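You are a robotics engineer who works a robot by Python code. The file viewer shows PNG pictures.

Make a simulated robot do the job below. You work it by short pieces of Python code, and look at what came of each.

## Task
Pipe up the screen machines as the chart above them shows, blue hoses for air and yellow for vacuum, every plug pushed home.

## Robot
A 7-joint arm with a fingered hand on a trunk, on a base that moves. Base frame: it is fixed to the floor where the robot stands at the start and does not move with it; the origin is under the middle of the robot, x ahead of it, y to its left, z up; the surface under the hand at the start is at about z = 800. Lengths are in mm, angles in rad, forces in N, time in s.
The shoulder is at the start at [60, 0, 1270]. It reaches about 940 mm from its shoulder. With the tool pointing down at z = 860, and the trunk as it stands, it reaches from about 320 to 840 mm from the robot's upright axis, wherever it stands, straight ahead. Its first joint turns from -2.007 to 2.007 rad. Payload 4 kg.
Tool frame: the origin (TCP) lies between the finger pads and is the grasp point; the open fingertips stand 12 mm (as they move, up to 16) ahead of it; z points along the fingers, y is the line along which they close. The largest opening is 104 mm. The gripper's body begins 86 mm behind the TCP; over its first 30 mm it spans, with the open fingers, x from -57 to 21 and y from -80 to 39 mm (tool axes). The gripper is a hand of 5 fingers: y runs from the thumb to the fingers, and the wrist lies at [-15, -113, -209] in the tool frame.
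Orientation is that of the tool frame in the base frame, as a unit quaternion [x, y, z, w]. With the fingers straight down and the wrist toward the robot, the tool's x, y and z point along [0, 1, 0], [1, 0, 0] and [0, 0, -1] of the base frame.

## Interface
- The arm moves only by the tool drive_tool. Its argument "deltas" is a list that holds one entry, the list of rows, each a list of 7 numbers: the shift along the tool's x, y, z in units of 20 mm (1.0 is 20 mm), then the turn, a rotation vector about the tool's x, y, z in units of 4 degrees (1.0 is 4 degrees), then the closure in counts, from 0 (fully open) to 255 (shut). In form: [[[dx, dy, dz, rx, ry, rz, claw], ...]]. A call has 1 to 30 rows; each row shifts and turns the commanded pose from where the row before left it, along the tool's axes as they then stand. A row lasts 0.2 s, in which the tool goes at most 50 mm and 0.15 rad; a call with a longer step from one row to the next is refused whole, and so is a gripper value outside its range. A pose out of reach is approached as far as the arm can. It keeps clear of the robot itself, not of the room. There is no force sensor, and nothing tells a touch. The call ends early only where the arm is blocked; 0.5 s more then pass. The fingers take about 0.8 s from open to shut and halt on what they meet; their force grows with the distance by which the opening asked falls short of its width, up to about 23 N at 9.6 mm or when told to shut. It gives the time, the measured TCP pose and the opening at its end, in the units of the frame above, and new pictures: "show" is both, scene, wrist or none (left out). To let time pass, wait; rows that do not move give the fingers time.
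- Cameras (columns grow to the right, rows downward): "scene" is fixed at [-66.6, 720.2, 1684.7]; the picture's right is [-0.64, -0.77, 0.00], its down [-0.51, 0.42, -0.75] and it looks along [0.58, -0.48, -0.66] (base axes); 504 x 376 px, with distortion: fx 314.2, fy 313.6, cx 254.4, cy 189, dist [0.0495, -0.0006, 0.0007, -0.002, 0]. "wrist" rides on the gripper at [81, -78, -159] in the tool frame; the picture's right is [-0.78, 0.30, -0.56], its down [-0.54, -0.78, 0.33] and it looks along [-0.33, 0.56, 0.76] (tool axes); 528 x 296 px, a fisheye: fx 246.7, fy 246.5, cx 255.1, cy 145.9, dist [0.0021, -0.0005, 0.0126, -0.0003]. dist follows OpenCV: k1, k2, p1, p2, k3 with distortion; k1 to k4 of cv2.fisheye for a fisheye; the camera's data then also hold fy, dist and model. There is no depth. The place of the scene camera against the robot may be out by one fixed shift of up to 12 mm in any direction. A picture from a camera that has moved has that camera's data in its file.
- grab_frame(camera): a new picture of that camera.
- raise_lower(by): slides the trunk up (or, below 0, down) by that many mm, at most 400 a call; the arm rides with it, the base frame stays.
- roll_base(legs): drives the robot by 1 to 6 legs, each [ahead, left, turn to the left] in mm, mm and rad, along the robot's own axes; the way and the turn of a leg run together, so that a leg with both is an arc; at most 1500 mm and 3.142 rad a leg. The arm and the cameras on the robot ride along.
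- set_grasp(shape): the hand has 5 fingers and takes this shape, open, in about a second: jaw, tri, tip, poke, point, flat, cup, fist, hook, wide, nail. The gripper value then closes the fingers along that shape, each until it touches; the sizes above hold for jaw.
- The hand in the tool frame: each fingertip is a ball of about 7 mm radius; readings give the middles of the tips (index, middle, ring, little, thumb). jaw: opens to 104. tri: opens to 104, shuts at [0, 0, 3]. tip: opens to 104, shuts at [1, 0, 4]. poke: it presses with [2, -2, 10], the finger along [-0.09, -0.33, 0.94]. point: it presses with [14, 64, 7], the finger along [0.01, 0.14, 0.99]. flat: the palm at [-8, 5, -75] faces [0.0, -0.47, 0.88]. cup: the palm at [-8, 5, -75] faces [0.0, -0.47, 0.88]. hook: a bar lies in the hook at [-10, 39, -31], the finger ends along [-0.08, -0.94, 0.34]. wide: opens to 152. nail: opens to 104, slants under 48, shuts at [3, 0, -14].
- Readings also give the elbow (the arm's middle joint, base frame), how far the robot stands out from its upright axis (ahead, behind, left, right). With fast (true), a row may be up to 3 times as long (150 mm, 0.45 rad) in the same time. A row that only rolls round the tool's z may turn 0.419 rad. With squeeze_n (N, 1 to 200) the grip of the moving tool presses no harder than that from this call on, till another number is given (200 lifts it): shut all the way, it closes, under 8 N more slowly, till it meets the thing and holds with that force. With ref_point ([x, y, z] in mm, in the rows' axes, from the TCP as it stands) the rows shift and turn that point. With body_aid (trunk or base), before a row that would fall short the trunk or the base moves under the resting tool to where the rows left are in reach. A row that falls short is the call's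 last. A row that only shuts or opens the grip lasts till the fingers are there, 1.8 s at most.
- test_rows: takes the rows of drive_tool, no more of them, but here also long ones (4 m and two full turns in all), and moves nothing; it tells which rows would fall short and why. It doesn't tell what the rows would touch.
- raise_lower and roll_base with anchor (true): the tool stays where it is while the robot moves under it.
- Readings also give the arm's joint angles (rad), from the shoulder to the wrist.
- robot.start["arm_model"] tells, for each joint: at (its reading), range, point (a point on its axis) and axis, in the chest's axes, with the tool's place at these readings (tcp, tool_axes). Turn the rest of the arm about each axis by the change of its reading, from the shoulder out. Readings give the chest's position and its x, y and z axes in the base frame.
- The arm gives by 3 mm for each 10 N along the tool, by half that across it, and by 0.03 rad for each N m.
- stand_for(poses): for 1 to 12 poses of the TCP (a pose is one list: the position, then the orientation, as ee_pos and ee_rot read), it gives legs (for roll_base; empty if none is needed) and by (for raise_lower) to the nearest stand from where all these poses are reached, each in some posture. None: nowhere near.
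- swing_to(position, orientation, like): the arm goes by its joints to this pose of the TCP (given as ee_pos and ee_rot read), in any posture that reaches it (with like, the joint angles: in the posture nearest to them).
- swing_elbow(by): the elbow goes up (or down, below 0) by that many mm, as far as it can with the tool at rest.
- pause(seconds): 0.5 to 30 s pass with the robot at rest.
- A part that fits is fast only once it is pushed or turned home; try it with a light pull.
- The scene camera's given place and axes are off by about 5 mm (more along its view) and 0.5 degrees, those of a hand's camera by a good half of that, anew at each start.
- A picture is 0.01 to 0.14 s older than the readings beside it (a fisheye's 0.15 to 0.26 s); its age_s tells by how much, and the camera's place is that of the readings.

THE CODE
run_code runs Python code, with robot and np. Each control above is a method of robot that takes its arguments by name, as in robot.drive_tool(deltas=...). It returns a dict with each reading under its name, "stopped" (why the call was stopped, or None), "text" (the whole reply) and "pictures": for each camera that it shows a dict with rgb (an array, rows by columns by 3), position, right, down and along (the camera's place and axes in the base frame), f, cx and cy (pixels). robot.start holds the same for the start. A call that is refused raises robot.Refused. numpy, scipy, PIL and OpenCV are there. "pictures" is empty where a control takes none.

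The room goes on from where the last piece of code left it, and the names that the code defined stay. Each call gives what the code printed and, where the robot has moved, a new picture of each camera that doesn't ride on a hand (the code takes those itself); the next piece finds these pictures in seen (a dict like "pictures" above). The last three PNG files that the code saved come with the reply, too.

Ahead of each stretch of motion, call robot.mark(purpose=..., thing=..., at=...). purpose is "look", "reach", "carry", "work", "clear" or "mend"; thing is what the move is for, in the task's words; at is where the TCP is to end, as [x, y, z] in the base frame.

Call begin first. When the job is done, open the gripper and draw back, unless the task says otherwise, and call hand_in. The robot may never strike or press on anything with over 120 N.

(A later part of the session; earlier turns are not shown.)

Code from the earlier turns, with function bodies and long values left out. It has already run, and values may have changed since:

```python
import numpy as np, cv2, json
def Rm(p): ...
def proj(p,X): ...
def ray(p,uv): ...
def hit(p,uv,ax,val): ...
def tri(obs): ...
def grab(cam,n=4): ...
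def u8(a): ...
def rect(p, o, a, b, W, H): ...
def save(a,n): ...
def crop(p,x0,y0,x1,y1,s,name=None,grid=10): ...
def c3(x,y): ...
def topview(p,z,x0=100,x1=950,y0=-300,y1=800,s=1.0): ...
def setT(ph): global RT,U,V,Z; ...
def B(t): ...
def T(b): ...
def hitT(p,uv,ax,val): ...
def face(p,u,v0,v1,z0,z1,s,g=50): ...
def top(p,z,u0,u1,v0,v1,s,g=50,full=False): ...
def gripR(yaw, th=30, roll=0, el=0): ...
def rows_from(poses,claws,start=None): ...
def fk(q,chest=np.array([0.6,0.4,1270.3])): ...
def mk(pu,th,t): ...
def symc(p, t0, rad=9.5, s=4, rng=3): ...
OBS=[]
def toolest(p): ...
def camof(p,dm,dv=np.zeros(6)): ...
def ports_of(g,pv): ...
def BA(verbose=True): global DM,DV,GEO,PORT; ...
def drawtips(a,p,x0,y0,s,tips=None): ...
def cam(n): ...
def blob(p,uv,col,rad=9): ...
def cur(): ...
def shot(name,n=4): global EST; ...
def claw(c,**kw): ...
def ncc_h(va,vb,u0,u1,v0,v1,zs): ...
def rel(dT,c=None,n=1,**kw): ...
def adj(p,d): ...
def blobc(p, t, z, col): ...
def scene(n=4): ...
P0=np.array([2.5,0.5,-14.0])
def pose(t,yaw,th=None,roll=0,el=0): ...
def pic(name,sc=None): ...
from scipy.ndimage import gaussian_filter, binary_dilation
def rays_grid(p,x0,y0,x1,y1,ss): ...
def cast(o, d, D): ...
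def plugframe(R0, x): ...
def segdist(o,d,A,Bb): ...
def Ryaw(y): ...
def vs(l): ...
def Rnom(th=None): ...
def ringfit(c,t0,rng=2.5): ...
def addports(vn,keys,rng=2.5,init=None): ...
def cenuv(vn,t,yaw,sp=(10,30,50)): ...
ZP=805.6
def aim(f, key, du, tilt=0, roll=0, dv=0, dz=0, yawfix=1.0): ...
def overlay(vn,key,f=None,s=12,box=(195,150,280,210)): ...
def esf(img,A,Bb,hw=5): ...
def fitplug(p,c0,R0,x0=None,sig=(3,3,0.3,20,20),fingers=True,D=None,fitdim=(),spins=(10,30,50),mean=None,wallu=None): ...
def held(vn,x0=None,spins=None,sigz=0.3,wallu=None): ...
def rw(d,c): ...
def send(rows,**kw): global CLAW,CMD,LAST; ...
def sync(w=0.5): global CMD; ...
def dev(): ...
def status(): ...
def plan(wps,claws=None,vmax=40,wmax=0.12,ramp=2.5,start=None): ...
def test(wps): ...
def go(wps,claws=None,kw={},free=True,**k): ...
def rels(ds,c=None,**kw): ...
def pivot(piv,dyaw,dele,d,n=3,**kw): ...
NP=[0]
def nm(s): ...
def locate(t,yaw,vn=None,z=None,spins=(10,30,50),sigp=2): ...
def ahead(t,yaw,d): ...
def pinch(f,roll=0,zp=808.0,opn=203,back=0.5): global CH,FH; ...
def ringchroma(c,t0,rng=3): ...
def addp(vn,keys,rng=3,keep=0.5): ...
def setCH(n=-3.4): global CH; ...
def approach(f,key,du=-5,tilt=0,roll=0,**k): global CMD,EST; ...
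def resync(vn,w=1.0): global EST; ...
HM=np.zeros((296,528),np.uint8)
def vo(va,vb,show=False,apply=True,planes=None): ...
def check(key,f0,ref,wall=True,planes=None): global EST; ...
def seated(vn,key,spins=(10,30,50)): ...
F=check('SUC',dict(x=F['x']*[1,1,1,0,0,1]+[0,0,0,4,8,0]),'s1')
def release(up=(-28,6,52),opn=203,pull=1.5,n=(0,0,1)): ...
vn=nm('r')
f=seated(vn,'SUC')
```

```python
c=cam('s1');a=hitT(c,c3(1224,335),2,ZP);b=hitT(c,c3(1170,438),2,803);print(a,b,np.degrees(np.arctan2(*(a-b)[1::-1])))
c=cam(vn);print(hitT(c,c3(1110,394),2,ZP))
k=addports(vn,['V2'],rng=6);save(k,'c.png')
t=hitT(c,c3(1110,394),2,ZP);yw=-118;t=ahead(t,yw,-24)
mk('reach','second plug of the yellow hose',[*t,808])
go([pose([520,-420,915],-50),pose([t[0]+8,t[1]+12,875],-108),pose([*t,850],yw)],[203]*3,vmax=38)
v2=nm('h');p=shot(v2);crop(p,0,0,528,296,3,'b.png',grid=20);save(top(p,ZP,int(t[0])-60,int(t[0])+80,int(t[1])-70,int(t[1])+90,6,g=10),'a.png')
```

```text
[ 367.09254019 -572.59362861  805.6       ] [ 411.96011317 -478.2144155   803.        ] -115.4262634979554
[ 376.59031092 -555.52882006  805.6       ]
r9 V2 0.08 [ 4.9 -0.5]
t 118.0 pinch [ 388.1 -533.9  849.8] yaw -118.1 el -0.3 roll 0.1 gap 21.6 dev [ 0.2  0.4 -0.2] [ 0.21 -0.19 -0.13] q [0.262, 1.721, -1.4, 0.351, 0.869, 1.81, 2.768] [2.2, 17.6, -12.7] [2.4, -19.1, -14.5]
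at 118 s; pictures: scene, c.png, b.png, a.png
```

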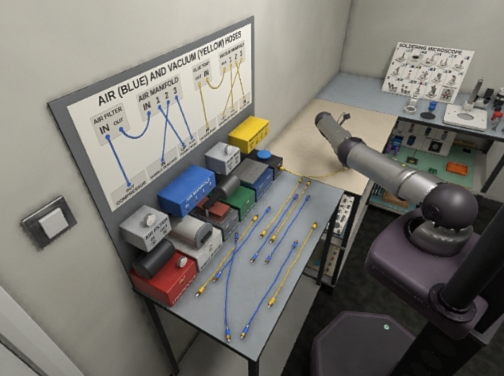

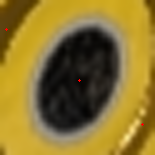

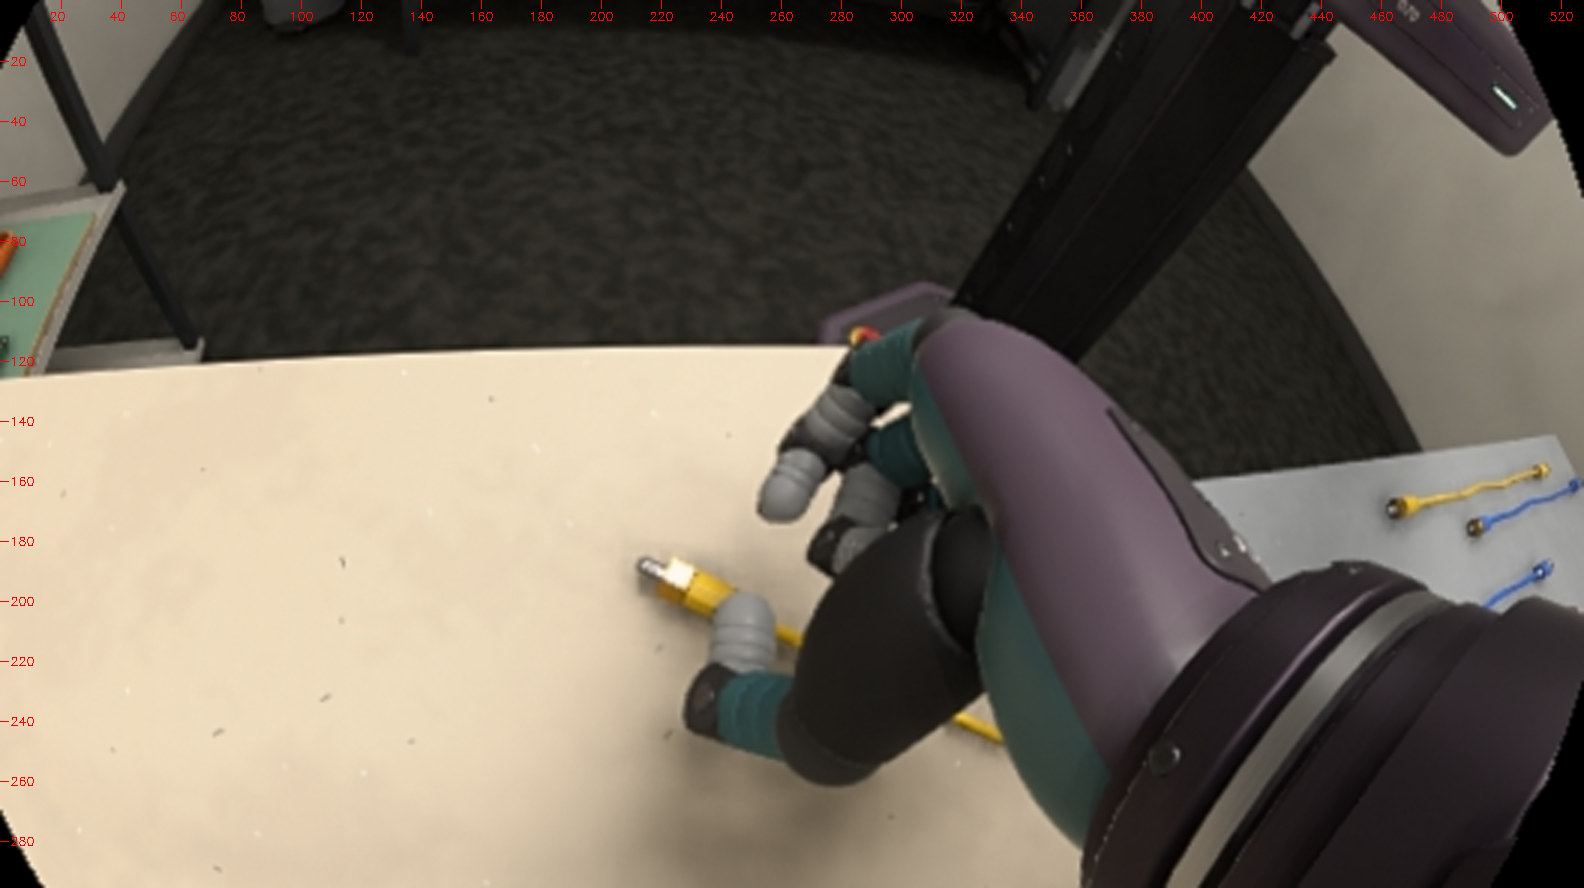

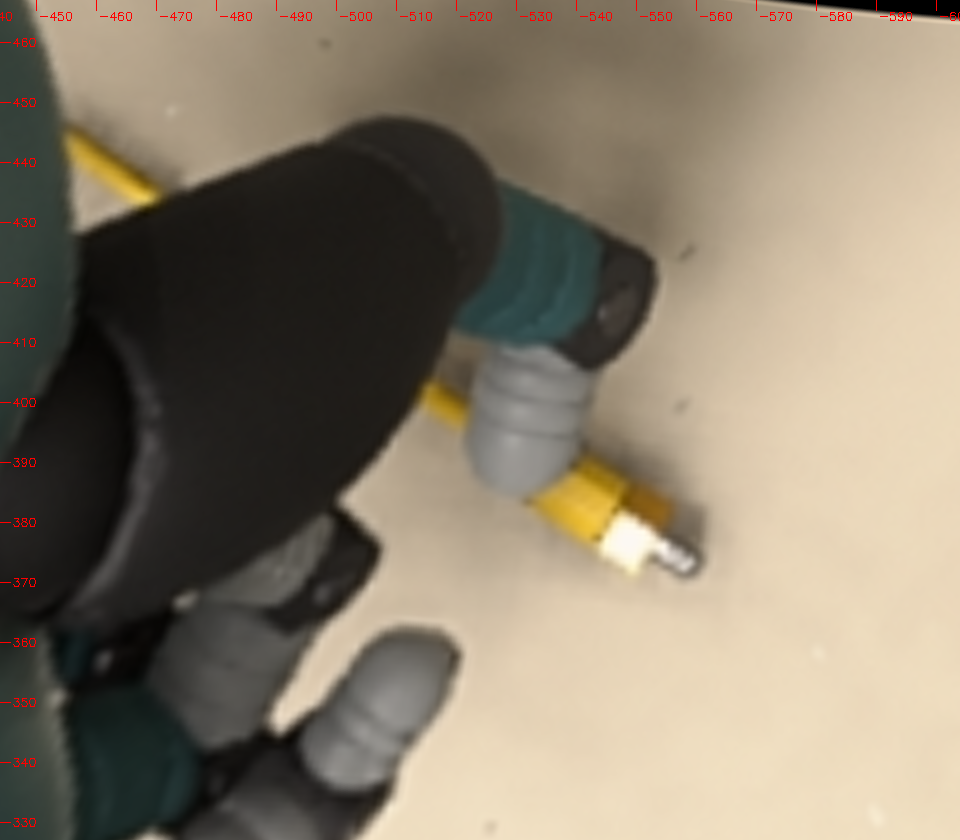

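```python
def hp(c,z,u0,u1,v0,v1,s=1.5):
    g=np.log(top(c,z,u0,u1,v0,v1,s,g=0).astype(np.float32).mean(2)+10);m=dict(c);m['rgb']=np.repeat(((1-HM)*255)[...,None],3,2);ok=top(m,z,u0,u1,v0,v1,s,g=0)[...,0]>250
    ok=cv2.erode(ok.astype(np.uint8),np.ones((9,9),np.uint8));return (np.clip(gaussian_filter(g,1.2)-gaussian_filter(g,3.5),-.02,.02)*ok).astype(np.float32)
for va in ['s1','r9']:
  for z in [796,798,800,802,804]:
    a=hp(cam(va),z,400,520,-680,-560);b=hp(cam(v2),z,392,528,-688,-552)
    m=cv2.matchTemplate(b,a,cv2.TM_CCOEFF_NORMED);j,i=np.unravel_index(m.argmax(),m.shape);print(va,z,-(j-12)/1.5,-(i-12)/1.5,round(float(m.max()),2))
f=locate([386,-538],-122,vn=v2);save(f['img'],'a.png')
print(test([pose([386,-538,808],-122)]))
```

```text
s1 796 2.6666666666666665 3.3333333333333335 0.26
s1 798 1.3333333333333333 0.6666666666666666 0.27
s1 800 0.0 -2.6666666666666665 0.28
s1 802 -1.3333333333333333 -6.0 0.29
s1 804 -2.6666666666666665 -8.0 0.28
r9 796 2.0 2.0 0.16
r9 798 0.0 -0.6666666666666666 0.16
r9 800 -0.6666666666666666 -2.6666666666666665 0.17
r9 802 -2.0 -5.333333333333333 0.18
r9 804 -4.0 -8.0 0.2
h10 plug [ 386.1 -539.1  805.6] yaw -123.2 [ 0.9  0.6  0.  -1.2 -0.6 30.2] cost 0.29
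would fall short: row 1 (row 1: joint 4 at its end (1 is at the shoulder); short by 17.0 mm and 0.035 rad; the last pose is in reach with the trunk moved by -50.0 mm; with body_aid the robot looks for a place from which the rows are in reach)
at 118 s; pictures: scene, a.png
```

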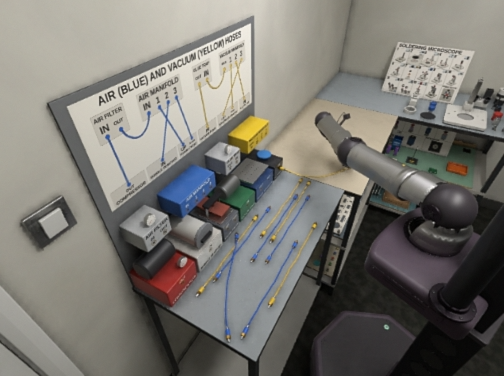

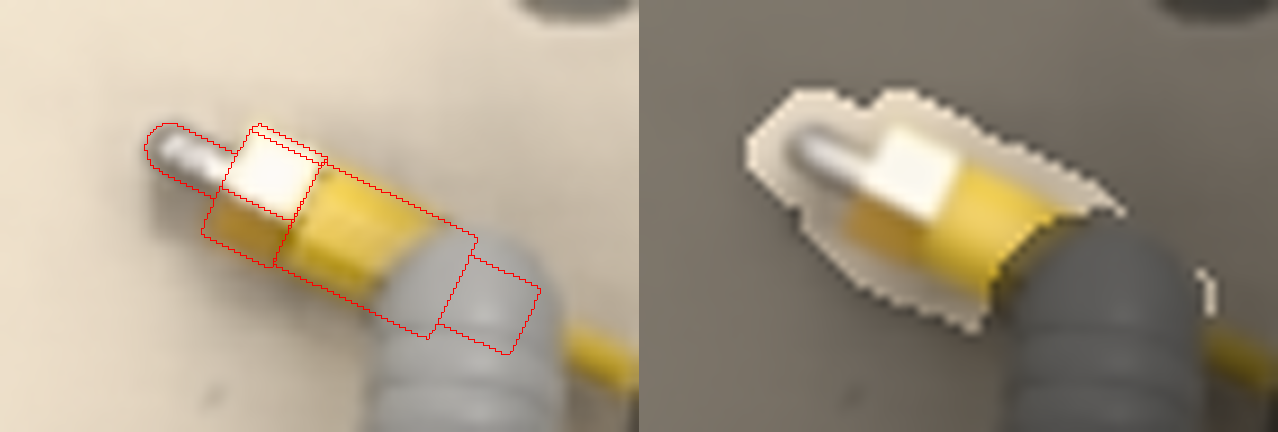

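```python
mk('reach','second plug of the yellow hose',[386,-539,808])
LAST=robot.raise_lower(by=-80,anchor=True);CMD=cur();status();print(LAST['chest position'])
print(test([pose([386,-539,825],-123),pose([386,-539,805],-123)]))
go([pose([386,-539,828],-123)],vmax=15,ramp=1.5)
f=locate([386,-539],-123,spins=(30,));save(f['img'],'a.png')
```

```text
t 119.8 pinch [ 388.5 -536.3  850.1] yaw -118.1 el -0.3 roll 0.1 gap 21.6 dev [-0. -0. -0.] [0. 0. 0.] q [0.201, 1.614, -1.482, 0.475, 0.878, 1.873, 2.646] [2.2, 17.6, -12.7] [2.4, -19.1, -14.5]
[3.1, 0.4, 1069.2]
ok
t 121.0 pinch [ 385.2 -537.   827.8] yaw -122.8 el 0.2 roll -0.5 gap 21.6 dev [-0.8  2.  -0.2] [0.11 0.5  0.21] q [0.305, 1.651, -1.45, 0.293, 0.902, 1.941, 2.805] [2.2, 17.6, -12.7] [2.4, -19.1, -14.5]
h11 plug [ 385.8 -540.3  805.6] yaw -123.8 [ 1.2  0.5  0.  -0.8 -2.9 28.5] cost 0.35
at 121 s; pictures: scene, a.png
```

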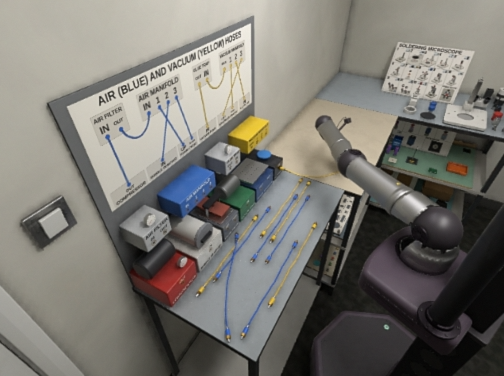

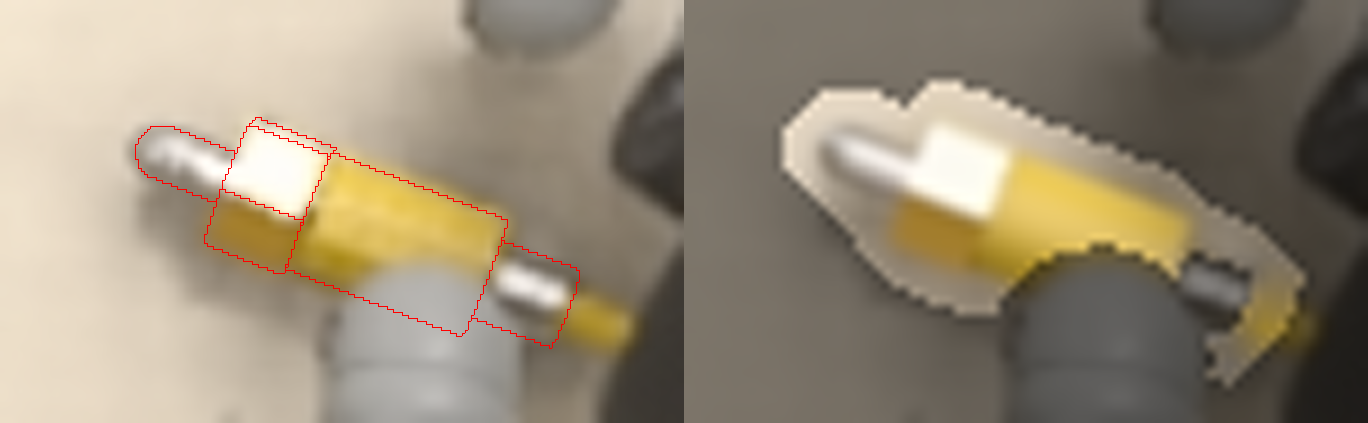

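```python
g=pinch(f,roll=0,zp=807.3,opn=203)
mk('carry','yellow hose plug to vacuum manifold 2',[640,-277,1016])
rels([[0.5,0.5,6],[1,1,8],[1,2,8]])
vn=nm('c');shot(vn);setCH();F=held(vn,FH['x']);save(vs([g['img'],F['img']]),'a.png')
```

```text
t 122.1 pinch [ 386.1 -539.   807.3] yaw -124.0 el -0.0 roll 0.2 gap 21.6 dev [0.1 0.9 0. ] [-0.1  -0.21 -0.14] q [0.37, 1.681, -1.424, 0.173, 0.918, 1.953, 2.889] [2.2, 17.6, -12.7] [2.4, -19.1, -14.5]
t 123.2 pinch [ 386.2 -539.   806.9] yaw -123.9 el -0.1 roll 0.3 gap 9.3 dev [ 0.1  0.9 -0.4] [-0.05 -0.31 -0.04] q [0.37, 1.681, -1.424, 0.173, 0.918, 1.951, 2.889] [4.3, 8.8, -13.8] [1.8, -13.7, -15.3]
CH [  2.7   0.7 -11.2] [ 1.3 -0.2 -2.5] [-0.4 -0.4 -0.   5.4 -1.3 59.9]
t 124.4 pinch [ 388.  -535.9  830.3] yaw -124.0 el -0.2 roll 0.2 gap 5.9 dev [-0.5  0.5  1. ] [ 0.04 -0.28 -0.14] q [0.318, 1.644, -1.426, 0.265, 0.901, 1.953, 2.838] [3.8, 8.6, -13.5] [2.1, -12.6, -14.3]
c13 x [-0.3 -0.9 -0.2  7.4 -1.1 68. ] sd [0.5 0.7] cost 0.57 tip [ 375.4 -559.8  825.7] centre [ 387.  -536.5  826.3] yaw -116.6 el -1.2
at 124 s; pictures: scene, a.png
```

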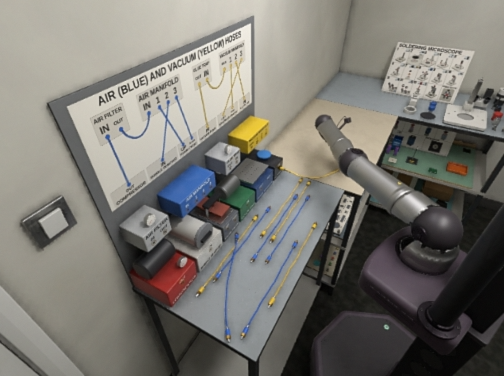

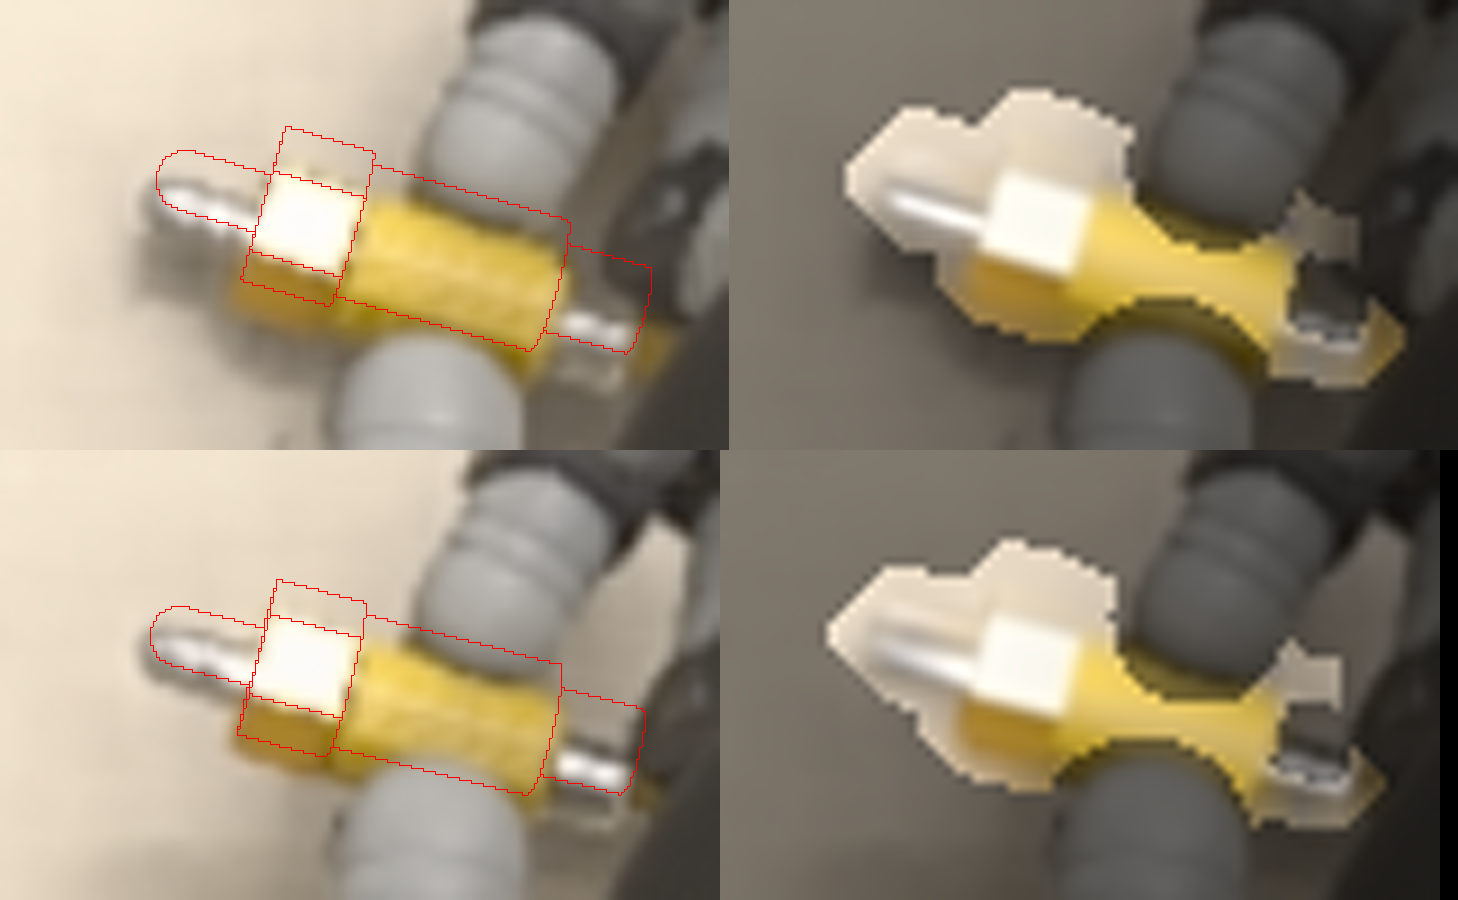

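```python
CH=P0+Rnom()@np.array([1.0,3.0,-3.4])
def held(vn,x0=None,spins=None,sigz=0.3,wallu=None):
    c=cam(vn);tp,tR=c['tool2']
    x0=np.r_[0,0,0,2,5,30] if x0 is None else x0
    f=fitplug(c,tp+tR@CH,tR@Rnom(),x0=x0,spins=spins or (x0[5],),sig=(3,0.6,sigz,8,12),wallu=wallu,mean=[0,0,0,2,5])
    f['tipt']=tR.T@(f['tip']-tp);f['at']=tR.T@f['a'];f['ct']=tR.T@(f['c']-tp)
    a=T(f['a']);print(vn,'x',f['x'].round(1),'sd',f['sd'][3:5].round(1),'cost %.2f'%f['cost'],'tip',T(f['tip']).round(1),'centre',T(f['c']).round(1),'yaw %.1f el %.1f'%(np.degrees(np.arctan2(a[1],a[0])),np.degrees(np.arcsin(a[2]))))
    return f
F=held(vn,spins=(15,30,45))
go([pose([430,-505,880],-105),pose([520,-420,965],-55),pose([595,-315,1012],-12),pose([632,-278,1017],0)],vmax=35,ramp=3,kw=dict(squeeze_n=20))
s=nm('s');p=shot(s);crop(p,0,0,528,296,3,'b.png',grid=20)
k=addp(s,['V1','V2','V3','MAIN']);F=held(s,F['x'],spins=(F['x'][5],F['x'][5]+20,F['x'][5]-20));save(vs([F['img'],k]),'a.png')
```

```text
c13 x [-0.1 -0.7  0.3  5.6  0.9 28.7] sd [0.4 0.7] cost 0.39 tip [ 377.5 -561.2  827.2] centre [ 389.8 -538.3  826.9] yaw -118.4 el 0.8
t 130.2 pinch [ 631.9 -276.4 1016.3] yaw -0.3 el 0.1 roll -0.3 gap 5.1 dev [-0.1  1.6 -0.7] [-0.27 -0.09 -0.27] q [-0.824, 1.08, -1.374, 1.471, 0.873, 0.723, 0.871] [3.9, 7.9, -14.4] [2.9, -13.4, -14.5]
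s14 V1 0.83 [ 2.  -0.9]; V2 0.86 [ 1.9 -0.8]; V3 0.74 [ 1.5 -0.8]; MAIN 0.76 [ 2.  -1.1]
s14 x [ 0.1 -0.8 -0.2  4.1  0.3 28.8] sd [0.4 0.7] cost 0.67 tip [ 659.  -273.1 1012.9] centre [ 633.1 -274.8 1012.7] yaw 3.8 el 0.4
at 130 s; pictures: scene, b.png, a.png
```

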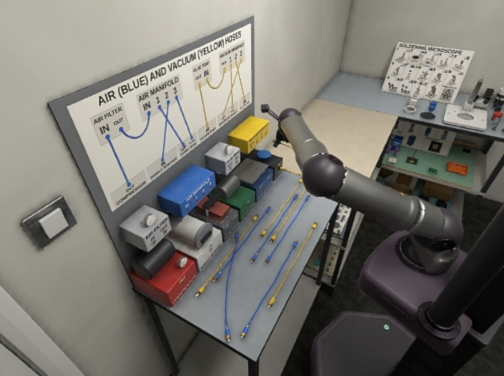

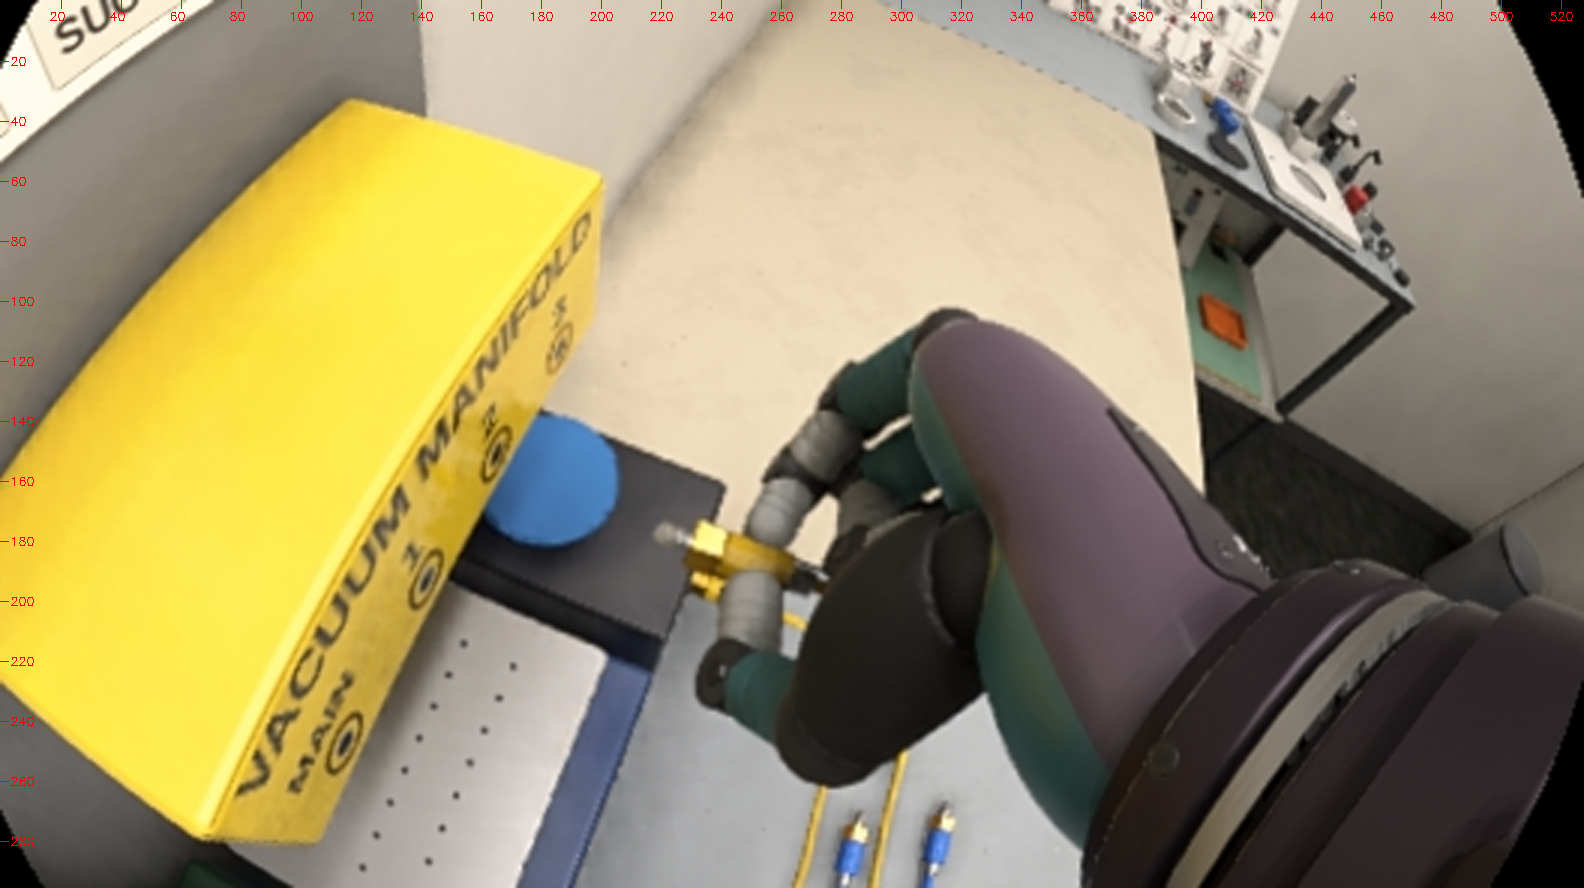

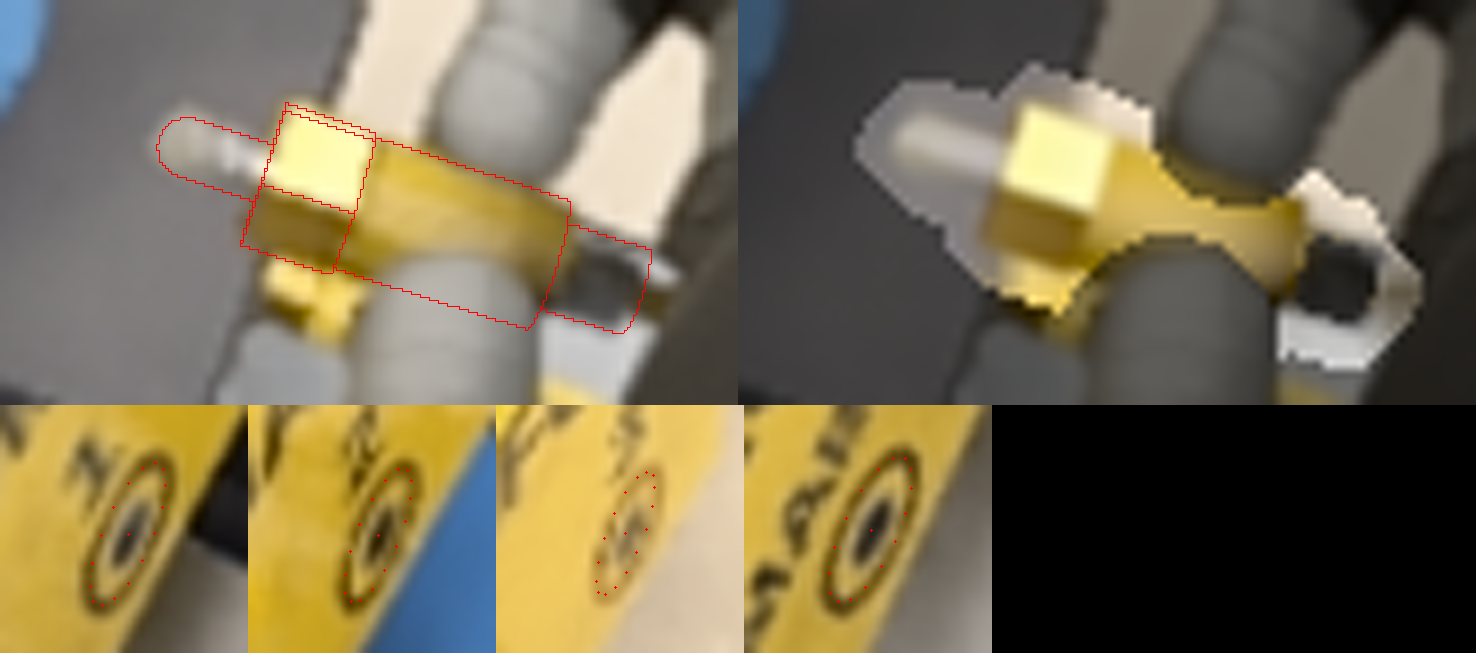

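```python
k=addports(s,['V1','V2','V3','MAIN'],rng=3);BA();setT(GEO[0]);print(T(DV[s][:3]).round(1))
c=cam(s);print([(o[1],(o[2]-proj(c,PORT[o[1]])).round(1).tolist()) for o in OBS if o[0]==s])
F=held(s,F['x']);resync(s)
approach(F,'V2',tilt=0)
F=check('V2',F,s)
vn=F['vn'];k=addports(vn,['V1','V2','V3','MAIN'],rng=2);save(k,'c.png');OBS[:]=[o for o in OBS if o[0]!=vn]
```

```text
s14 V1 0.20 [ 2.  -0.8]; V2 0.22 [ 2.  -0.7]; V3 0.37 [ 2.  -0.6]; MAIN 0.12 [ 2.1 -0.9]
rms 0.56 dm [-2.92 -0.06 -3.9 ] [ 0.14 -0.04  0.09] sd [0.51 0.43 0.94] [0.07 0.04 0.06]
phi 20.86 [ 645.4  849.1  706.  1013.2] [0.4  1.08 0.42 1.04] {'COMP': 330.1, 'BUB': 188.8, 'UP': 85.0, 'DOWN': 37.1, 'PUMP': -56.8, 'LEFT': -164.9, 'RIGHT': -232.8, 'SUC': -328.8, 'FIN': 342.6, 'FOUT': 298.7, 'MIN': 196.8, 'M1': 152.9, 'M2': 115.0, 'M3': 77.0, 'TOUT': -40.9, 'TIN': -85.0, 'MAIN': -192.9, 'V1': -236.9, 'V2': -274.9, 'V3': -312.9}
n9 [-0.6 -0.6  0.2] [-0.04  0.   -0.04]
p1 [0.9 0.7 0.8] [ 0.   -0.01 -0.  ]
q3 [-0.3  0.8  0. ] [-0.03 -0.    0.04]
q4 [ 0.   0.6 -0.8] [0.05 0.04 0.04]
r9 [-0.2  0.5 -0.5] [-0.03  0.01  0.02]
s1 [0.4 0.3 0.1] [ 0. -0. -0.]
s14 [0.7 0.5 0.1] [-0.   -0.    0.01]
w1 [-0.2 -0.1  0.7] [ 0.04 -0.03  0.  ]
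[0.7 0.5 0.1]
[('V1', [-0.0, -0.0]), ('V2', [0.0, 0.1]), ('V3', [0.2, -0.0]), ('MAIN', [0.0, -0.0])]
s14 x [ 0.  -0.5 -0.1  4.1  0.5 28. ] sd [0.3 0.5] cost 0.67 tip [ 659.7 -272.1 1013.2] centre [ 633.8 -273.9 1012.9] yaw 3.9 el 0.6
t 131.6 pinch [ 673.5 -279.  1016.5] yaw -4.1 el -0.2 roll -0.1 gap 4.4 dev [-0.3 -1.7 -0.2] [-0.04 -0.32  0.02] q [-0.752, 1.192, -1.419, 1.26, 0.862, 0.867, 1.047] [3.9, 8.7, -12.7] [1.8, -12.7, -13.9]
vo 10 pts, inl 90 d [-1.   0.2  0.2] [-0.  0. -0.] sd [0.5 0.4 0.7]
k15 x [ 0.1  0.4  0.1  5.7  0.8 27.5] sd [0.3 0.6] cost 0.70 tip [ 699.9 -274.5 1013.7] centre [ 673.9 -275.2 1013.5] yaw 1.6 el 0.5
   tip-port [-6.1  0.4  0.5] centre-port [-32.1  -0.3   0.3] dev [-1.1 -0.7  0.1]
k15 V1 0.71 [-3.1  1.5]; V2 0.50 [-1.9  4.9]; V3 0.56 [-1.7  3.3]; MAIN 0.89 [-0.2  0.9]
at 132 s; pictures: scene, a.png, c.png
```

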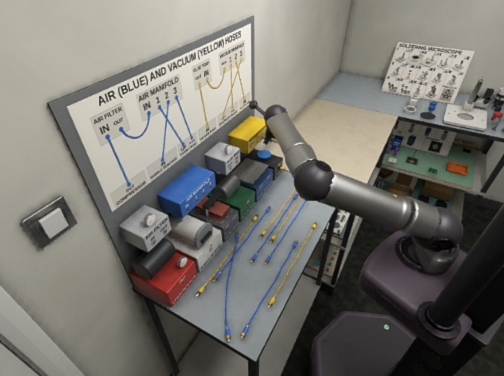

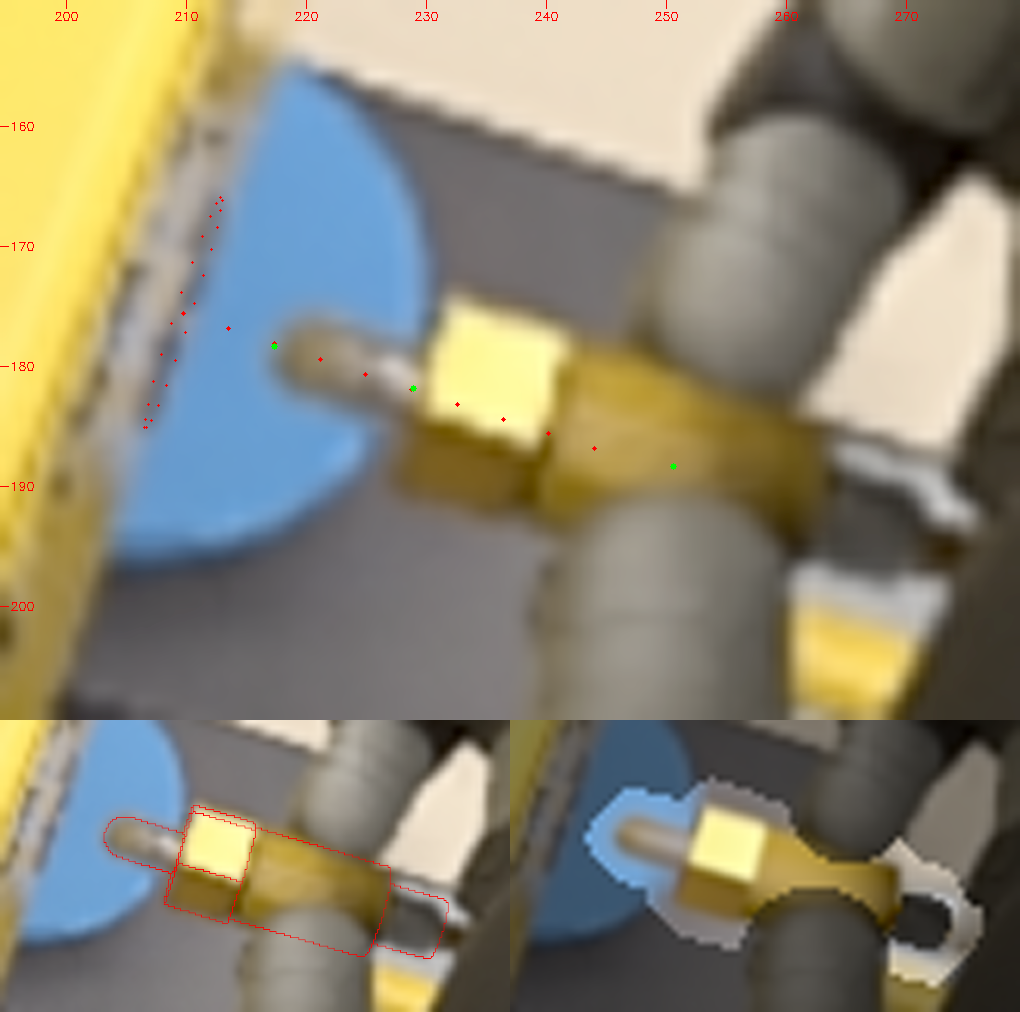

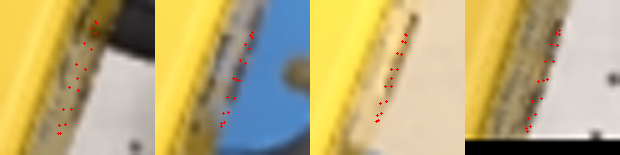

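```python
resync(F['vn']);mk('work','yellow hose plug into vacuum manifold 2',[691,-278,1016])
rels([[3,-0.2,-0.2],[3,0,0],[3,0,0],[3,0,0.2]])
F=check('V2',F,s)
```

```text
t 133.0 pinch [ 682.7 -278.6 1016.6] yaw -4.2 el -0.3 roll -0.0 gap 5.0 dev [-1.9  0.1 -0.2] [ 0.01  0.04 -0.07] q [-0.726, 1.206, -1.415, 1.208, 0.857, 0.888, 1.073] [3.6, 8.1, -13.6] [0.7, -14.0, -14.9]
vo 7 pts, inl 100 d [ 0.4 -1.  -1.3] [-0.01 -0.02  0.01] sd [1.1 0.8 2.7]
k16 x [-1.5  0.1 -0.3  7.8 -1.7 26.1] sd [0.2 0.5] cost 0.69 tip [ 708.7 -275.6 1011.2] centre [ 682.8 -277.2 1012.1] yaw 3.6 el -2.0
   tip-port [ 2.8 -0.7 -2. ] centre-port [-23.2  -2.3  -1.1] dev [-1.4 -1.6 -1. ]
at 133 s; pictures: scene, a.png
```

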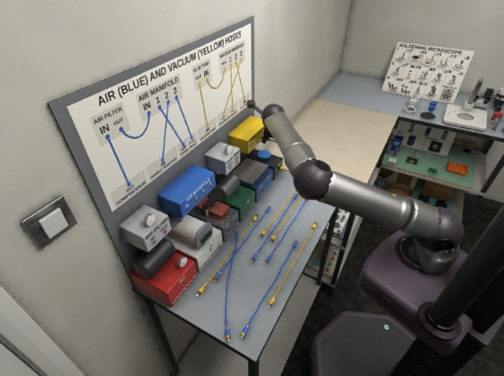

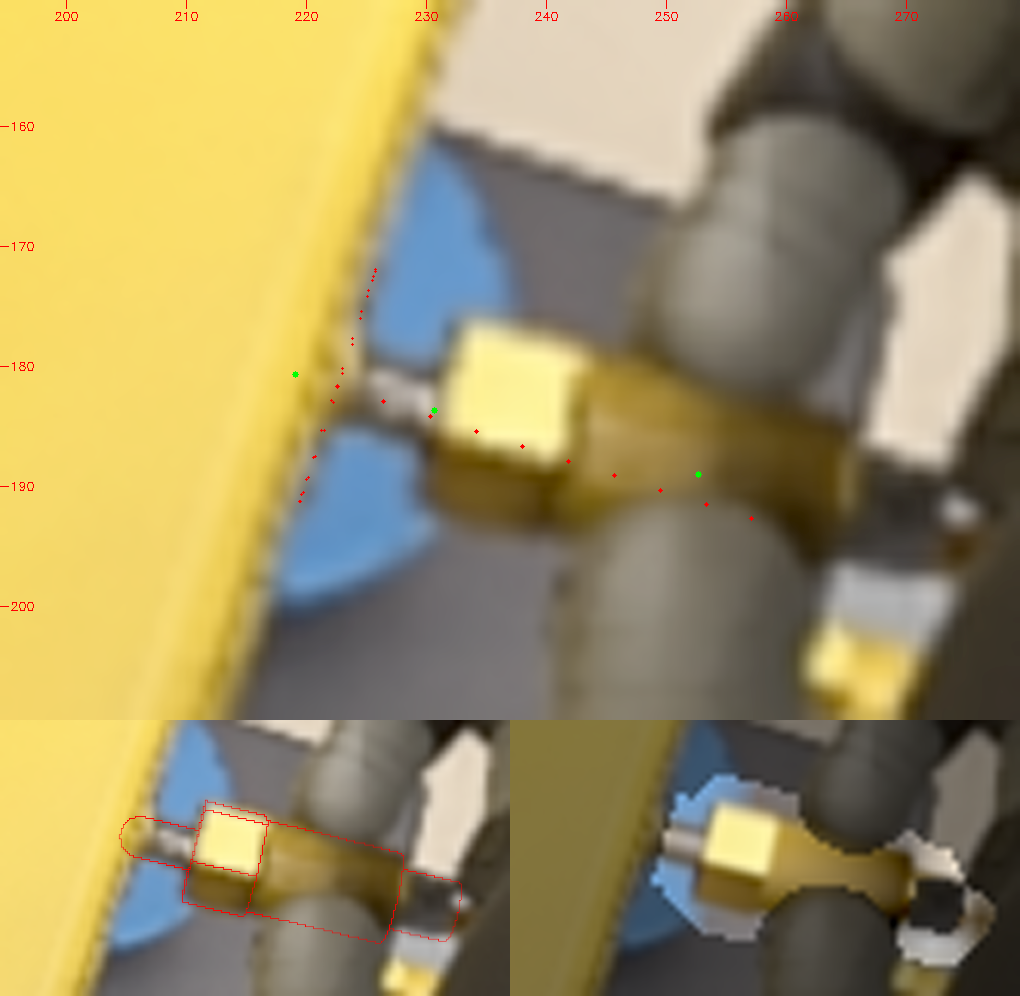

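```python
def home(dv=0,dz=0,du=10,w=0.9,roll=0):
    rels([[1,dv,dz],[du*0.25,0,0],[du*0.25,0,w],[du*0.2,w,0],[du*0.2,0,-2*w],[du*0.1-1,-2*w,0],[0,0,2*w],[0,w,0],[0,0,-w],[0,0,0]])
home(1.6,-0.4,11)
F=check('V2',F,s)
```

```text
t 135.1 pinch [ 690.1 -277.9 1015.7] yaw -4.6 el -0.4 roll 0.1 gap 5.4 dev [-5.4 -0.8 -0.7] [ 0.1   0.13 -0.4 ] q [-0.712, 1.218, -1.414, 1.168, 0.848, 0.906, 1.101] [3.6, 8.1, -13.6] [1.5, -13.0, -15.8]
vo 7 pts, inl 78 d [ 0.1 -0.8 -0.6] [-0.01 -0.01  0.01] sd [0.7 0.6 1.4]
k17 x [-2.7 -0.1  0.   2.1 -3.8 24.7] sd [0.5 1. ] cost 0.81 tip [ 715.1 -276.7 1011.1] centre [ 689.1 -275.7 1012.9] yaw -2.4 el -4.1
   tip-port [ 9.1 -1.8 -2.2] centre-port [-16.8  -0.8  -0.3] dev [-4.9 -1.6 -0.1]
at 135 s; pictures: scene, a.png
```

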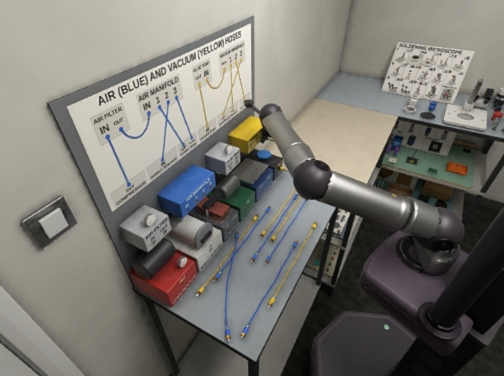

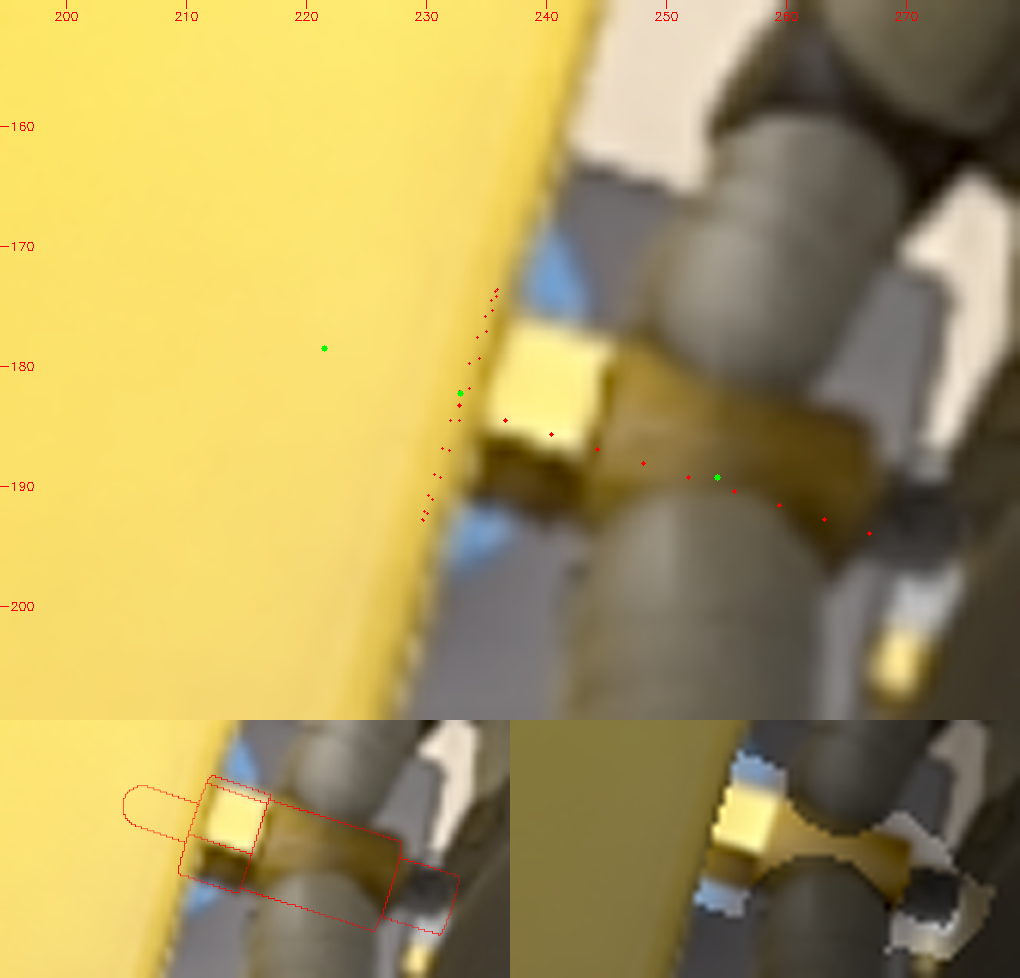

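```python
mk('clear','yellow hose plug in vacuum manifold 2',[660,-272,1060])
release(up=(-25,6,45))
vn=nm('r');shot(vn);k=addports(vn,['V1','V3','MAIN'],rng=3);BA(False);f=seated(vn,'V2');save(vs([f['img'],k]),'a.png')
S=scene();crop(S,230,110,360,260,8,'b.png',grid=20)
```

```text
t 136.0 pinch [ 689.3 -278.4 1015.2] yaw -4.1 el -0.3 roll -0.0 gap 5.0 dev [ 0.1 -0.8 -1.1] [-0.01  0.04  0.04] q [-0.719, 1.211, -1.412, 1.185, 0.848, 0.895, 1.089] [3.6, 8.1, -13.6] [2.6, -12.7, -15.1]
t 137.8 pinch [ 665.7 -271.3 1063.6] yaw -4.1 el -0.3 roll 0.1 gap 21.9 dev [1.1 0.3 2.3] [0.1  0.02 0.06] q [-0.773, 1.114, -1.454, 1.248, 0.799, 0.93, 1.045] [2.1, 18.2, -12.4] [1.6, -19.1, -15.3]
r18 V1 0.44 [-1.6  3.9]; V3 0.50 [-0.8  2.2]; MAIN 0.35 [-1.9  4.7]
r18 V2 centre-port [-18.3   1.1  -0.1] [-1.3  1.1 -0.1  3.7  0.3 36.6] cost 0.76
at 138 s; pictures: scene, a.png, b.png
```

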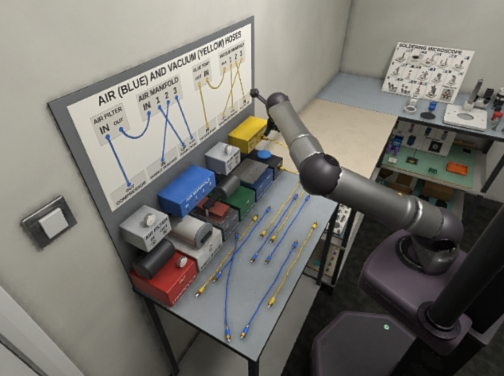

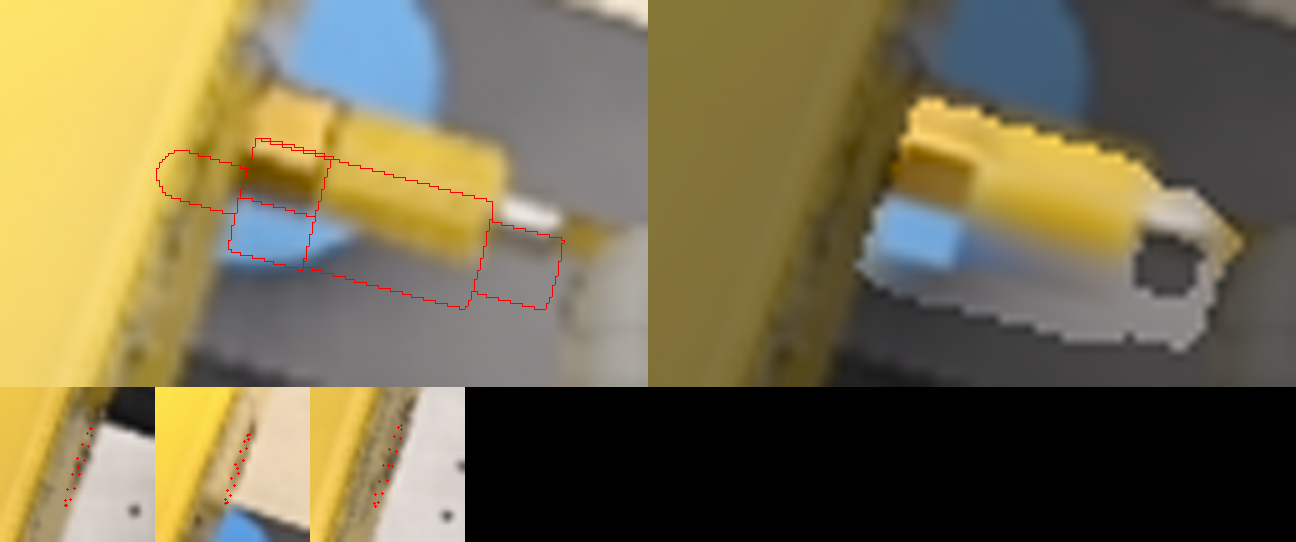

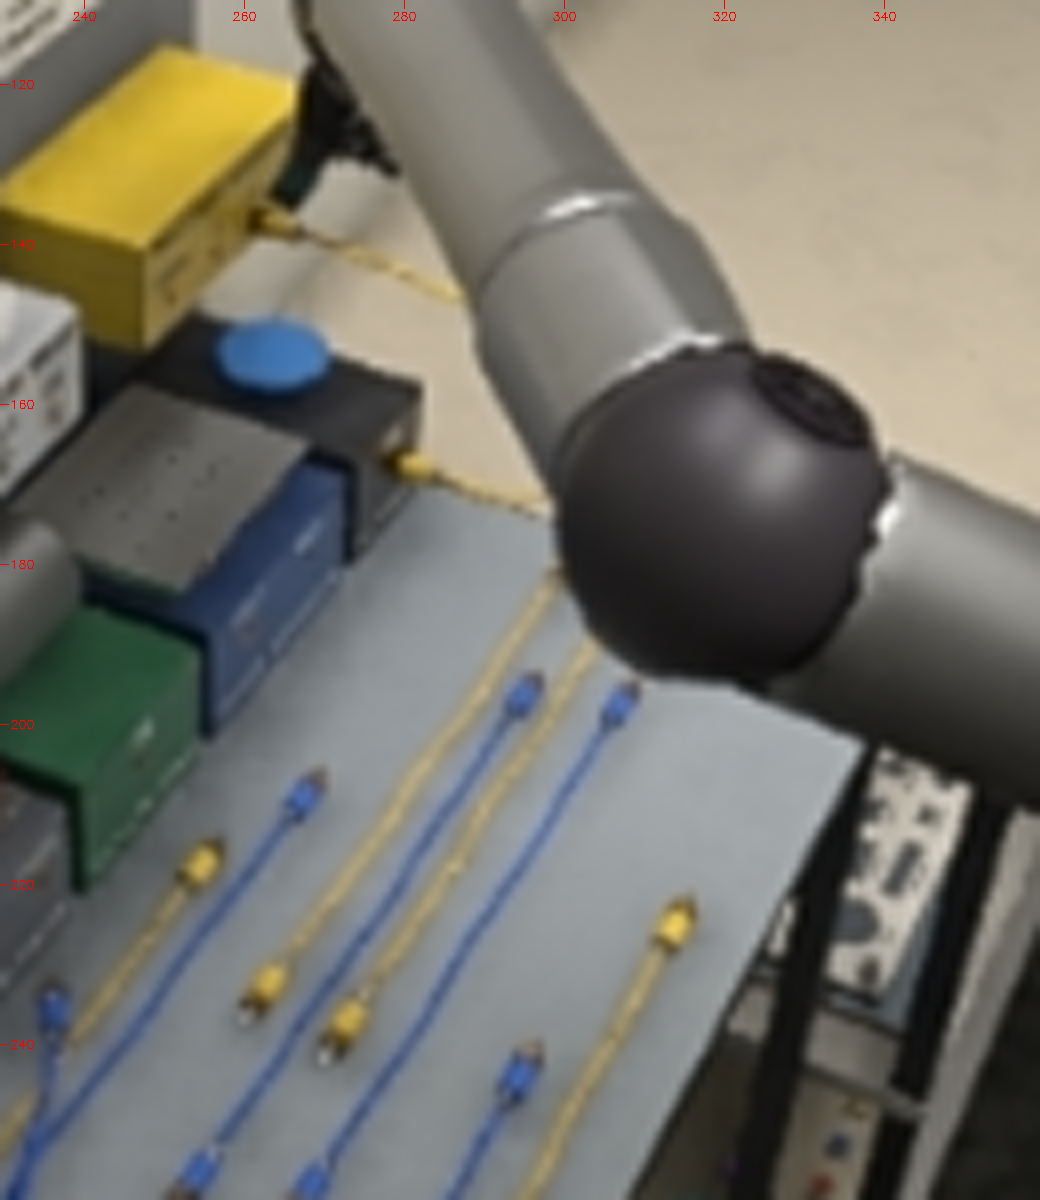

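```python
OBS[:]=[o for o in OBS if o[0]!=vn];DV.pop(vn,None);BA(False);setT(GEO[0]);print(GEO[1:].round(1),DM[:3].round(1))
EST=None;sync(0.3)
mk('reach','front yellow hose plug',[393,233,808])
go([pose([600,-180,1075],15),pose([470,60,980],60),pose([400,215,870],88),pose([393,232,830],90,roll=-1)],[203,205,208,210],vmax=45,ramp=3)
f=locate([393,233],90);save(f['img'],'a.png');save(top(cam('h%d'%NP[0]),803,350,470,170,400,6,g=10),'c.png')
S=scene();save(top(S,806,250,680,-620,420,1.5),'b.png')
```

```text
[ 645.4  849.1  706.  1013.2] [-2.9 -0.1 -3.9]
t 142.2 pinch [390.9 232.  829.2] yaw 90.2 el -0.1 roll -0.8 gap 18.1 dev [-2.1  0.  -0.8] [-0.09  0.24  0.16] q [-1.023, 0.653, -0.019, 2.32, 0.218, -0.583, 0.545] [3.6, 17.2, -13.1] [2.0, -17.0, -15.4]
h19 plug [394.  229.5 805.6] yaw 91.2 [-3.5 -1.   0.   1.2  0.7 28.7] cost 0.24
at 142 s; pictures: scene, a.png, c.png, b.png
```

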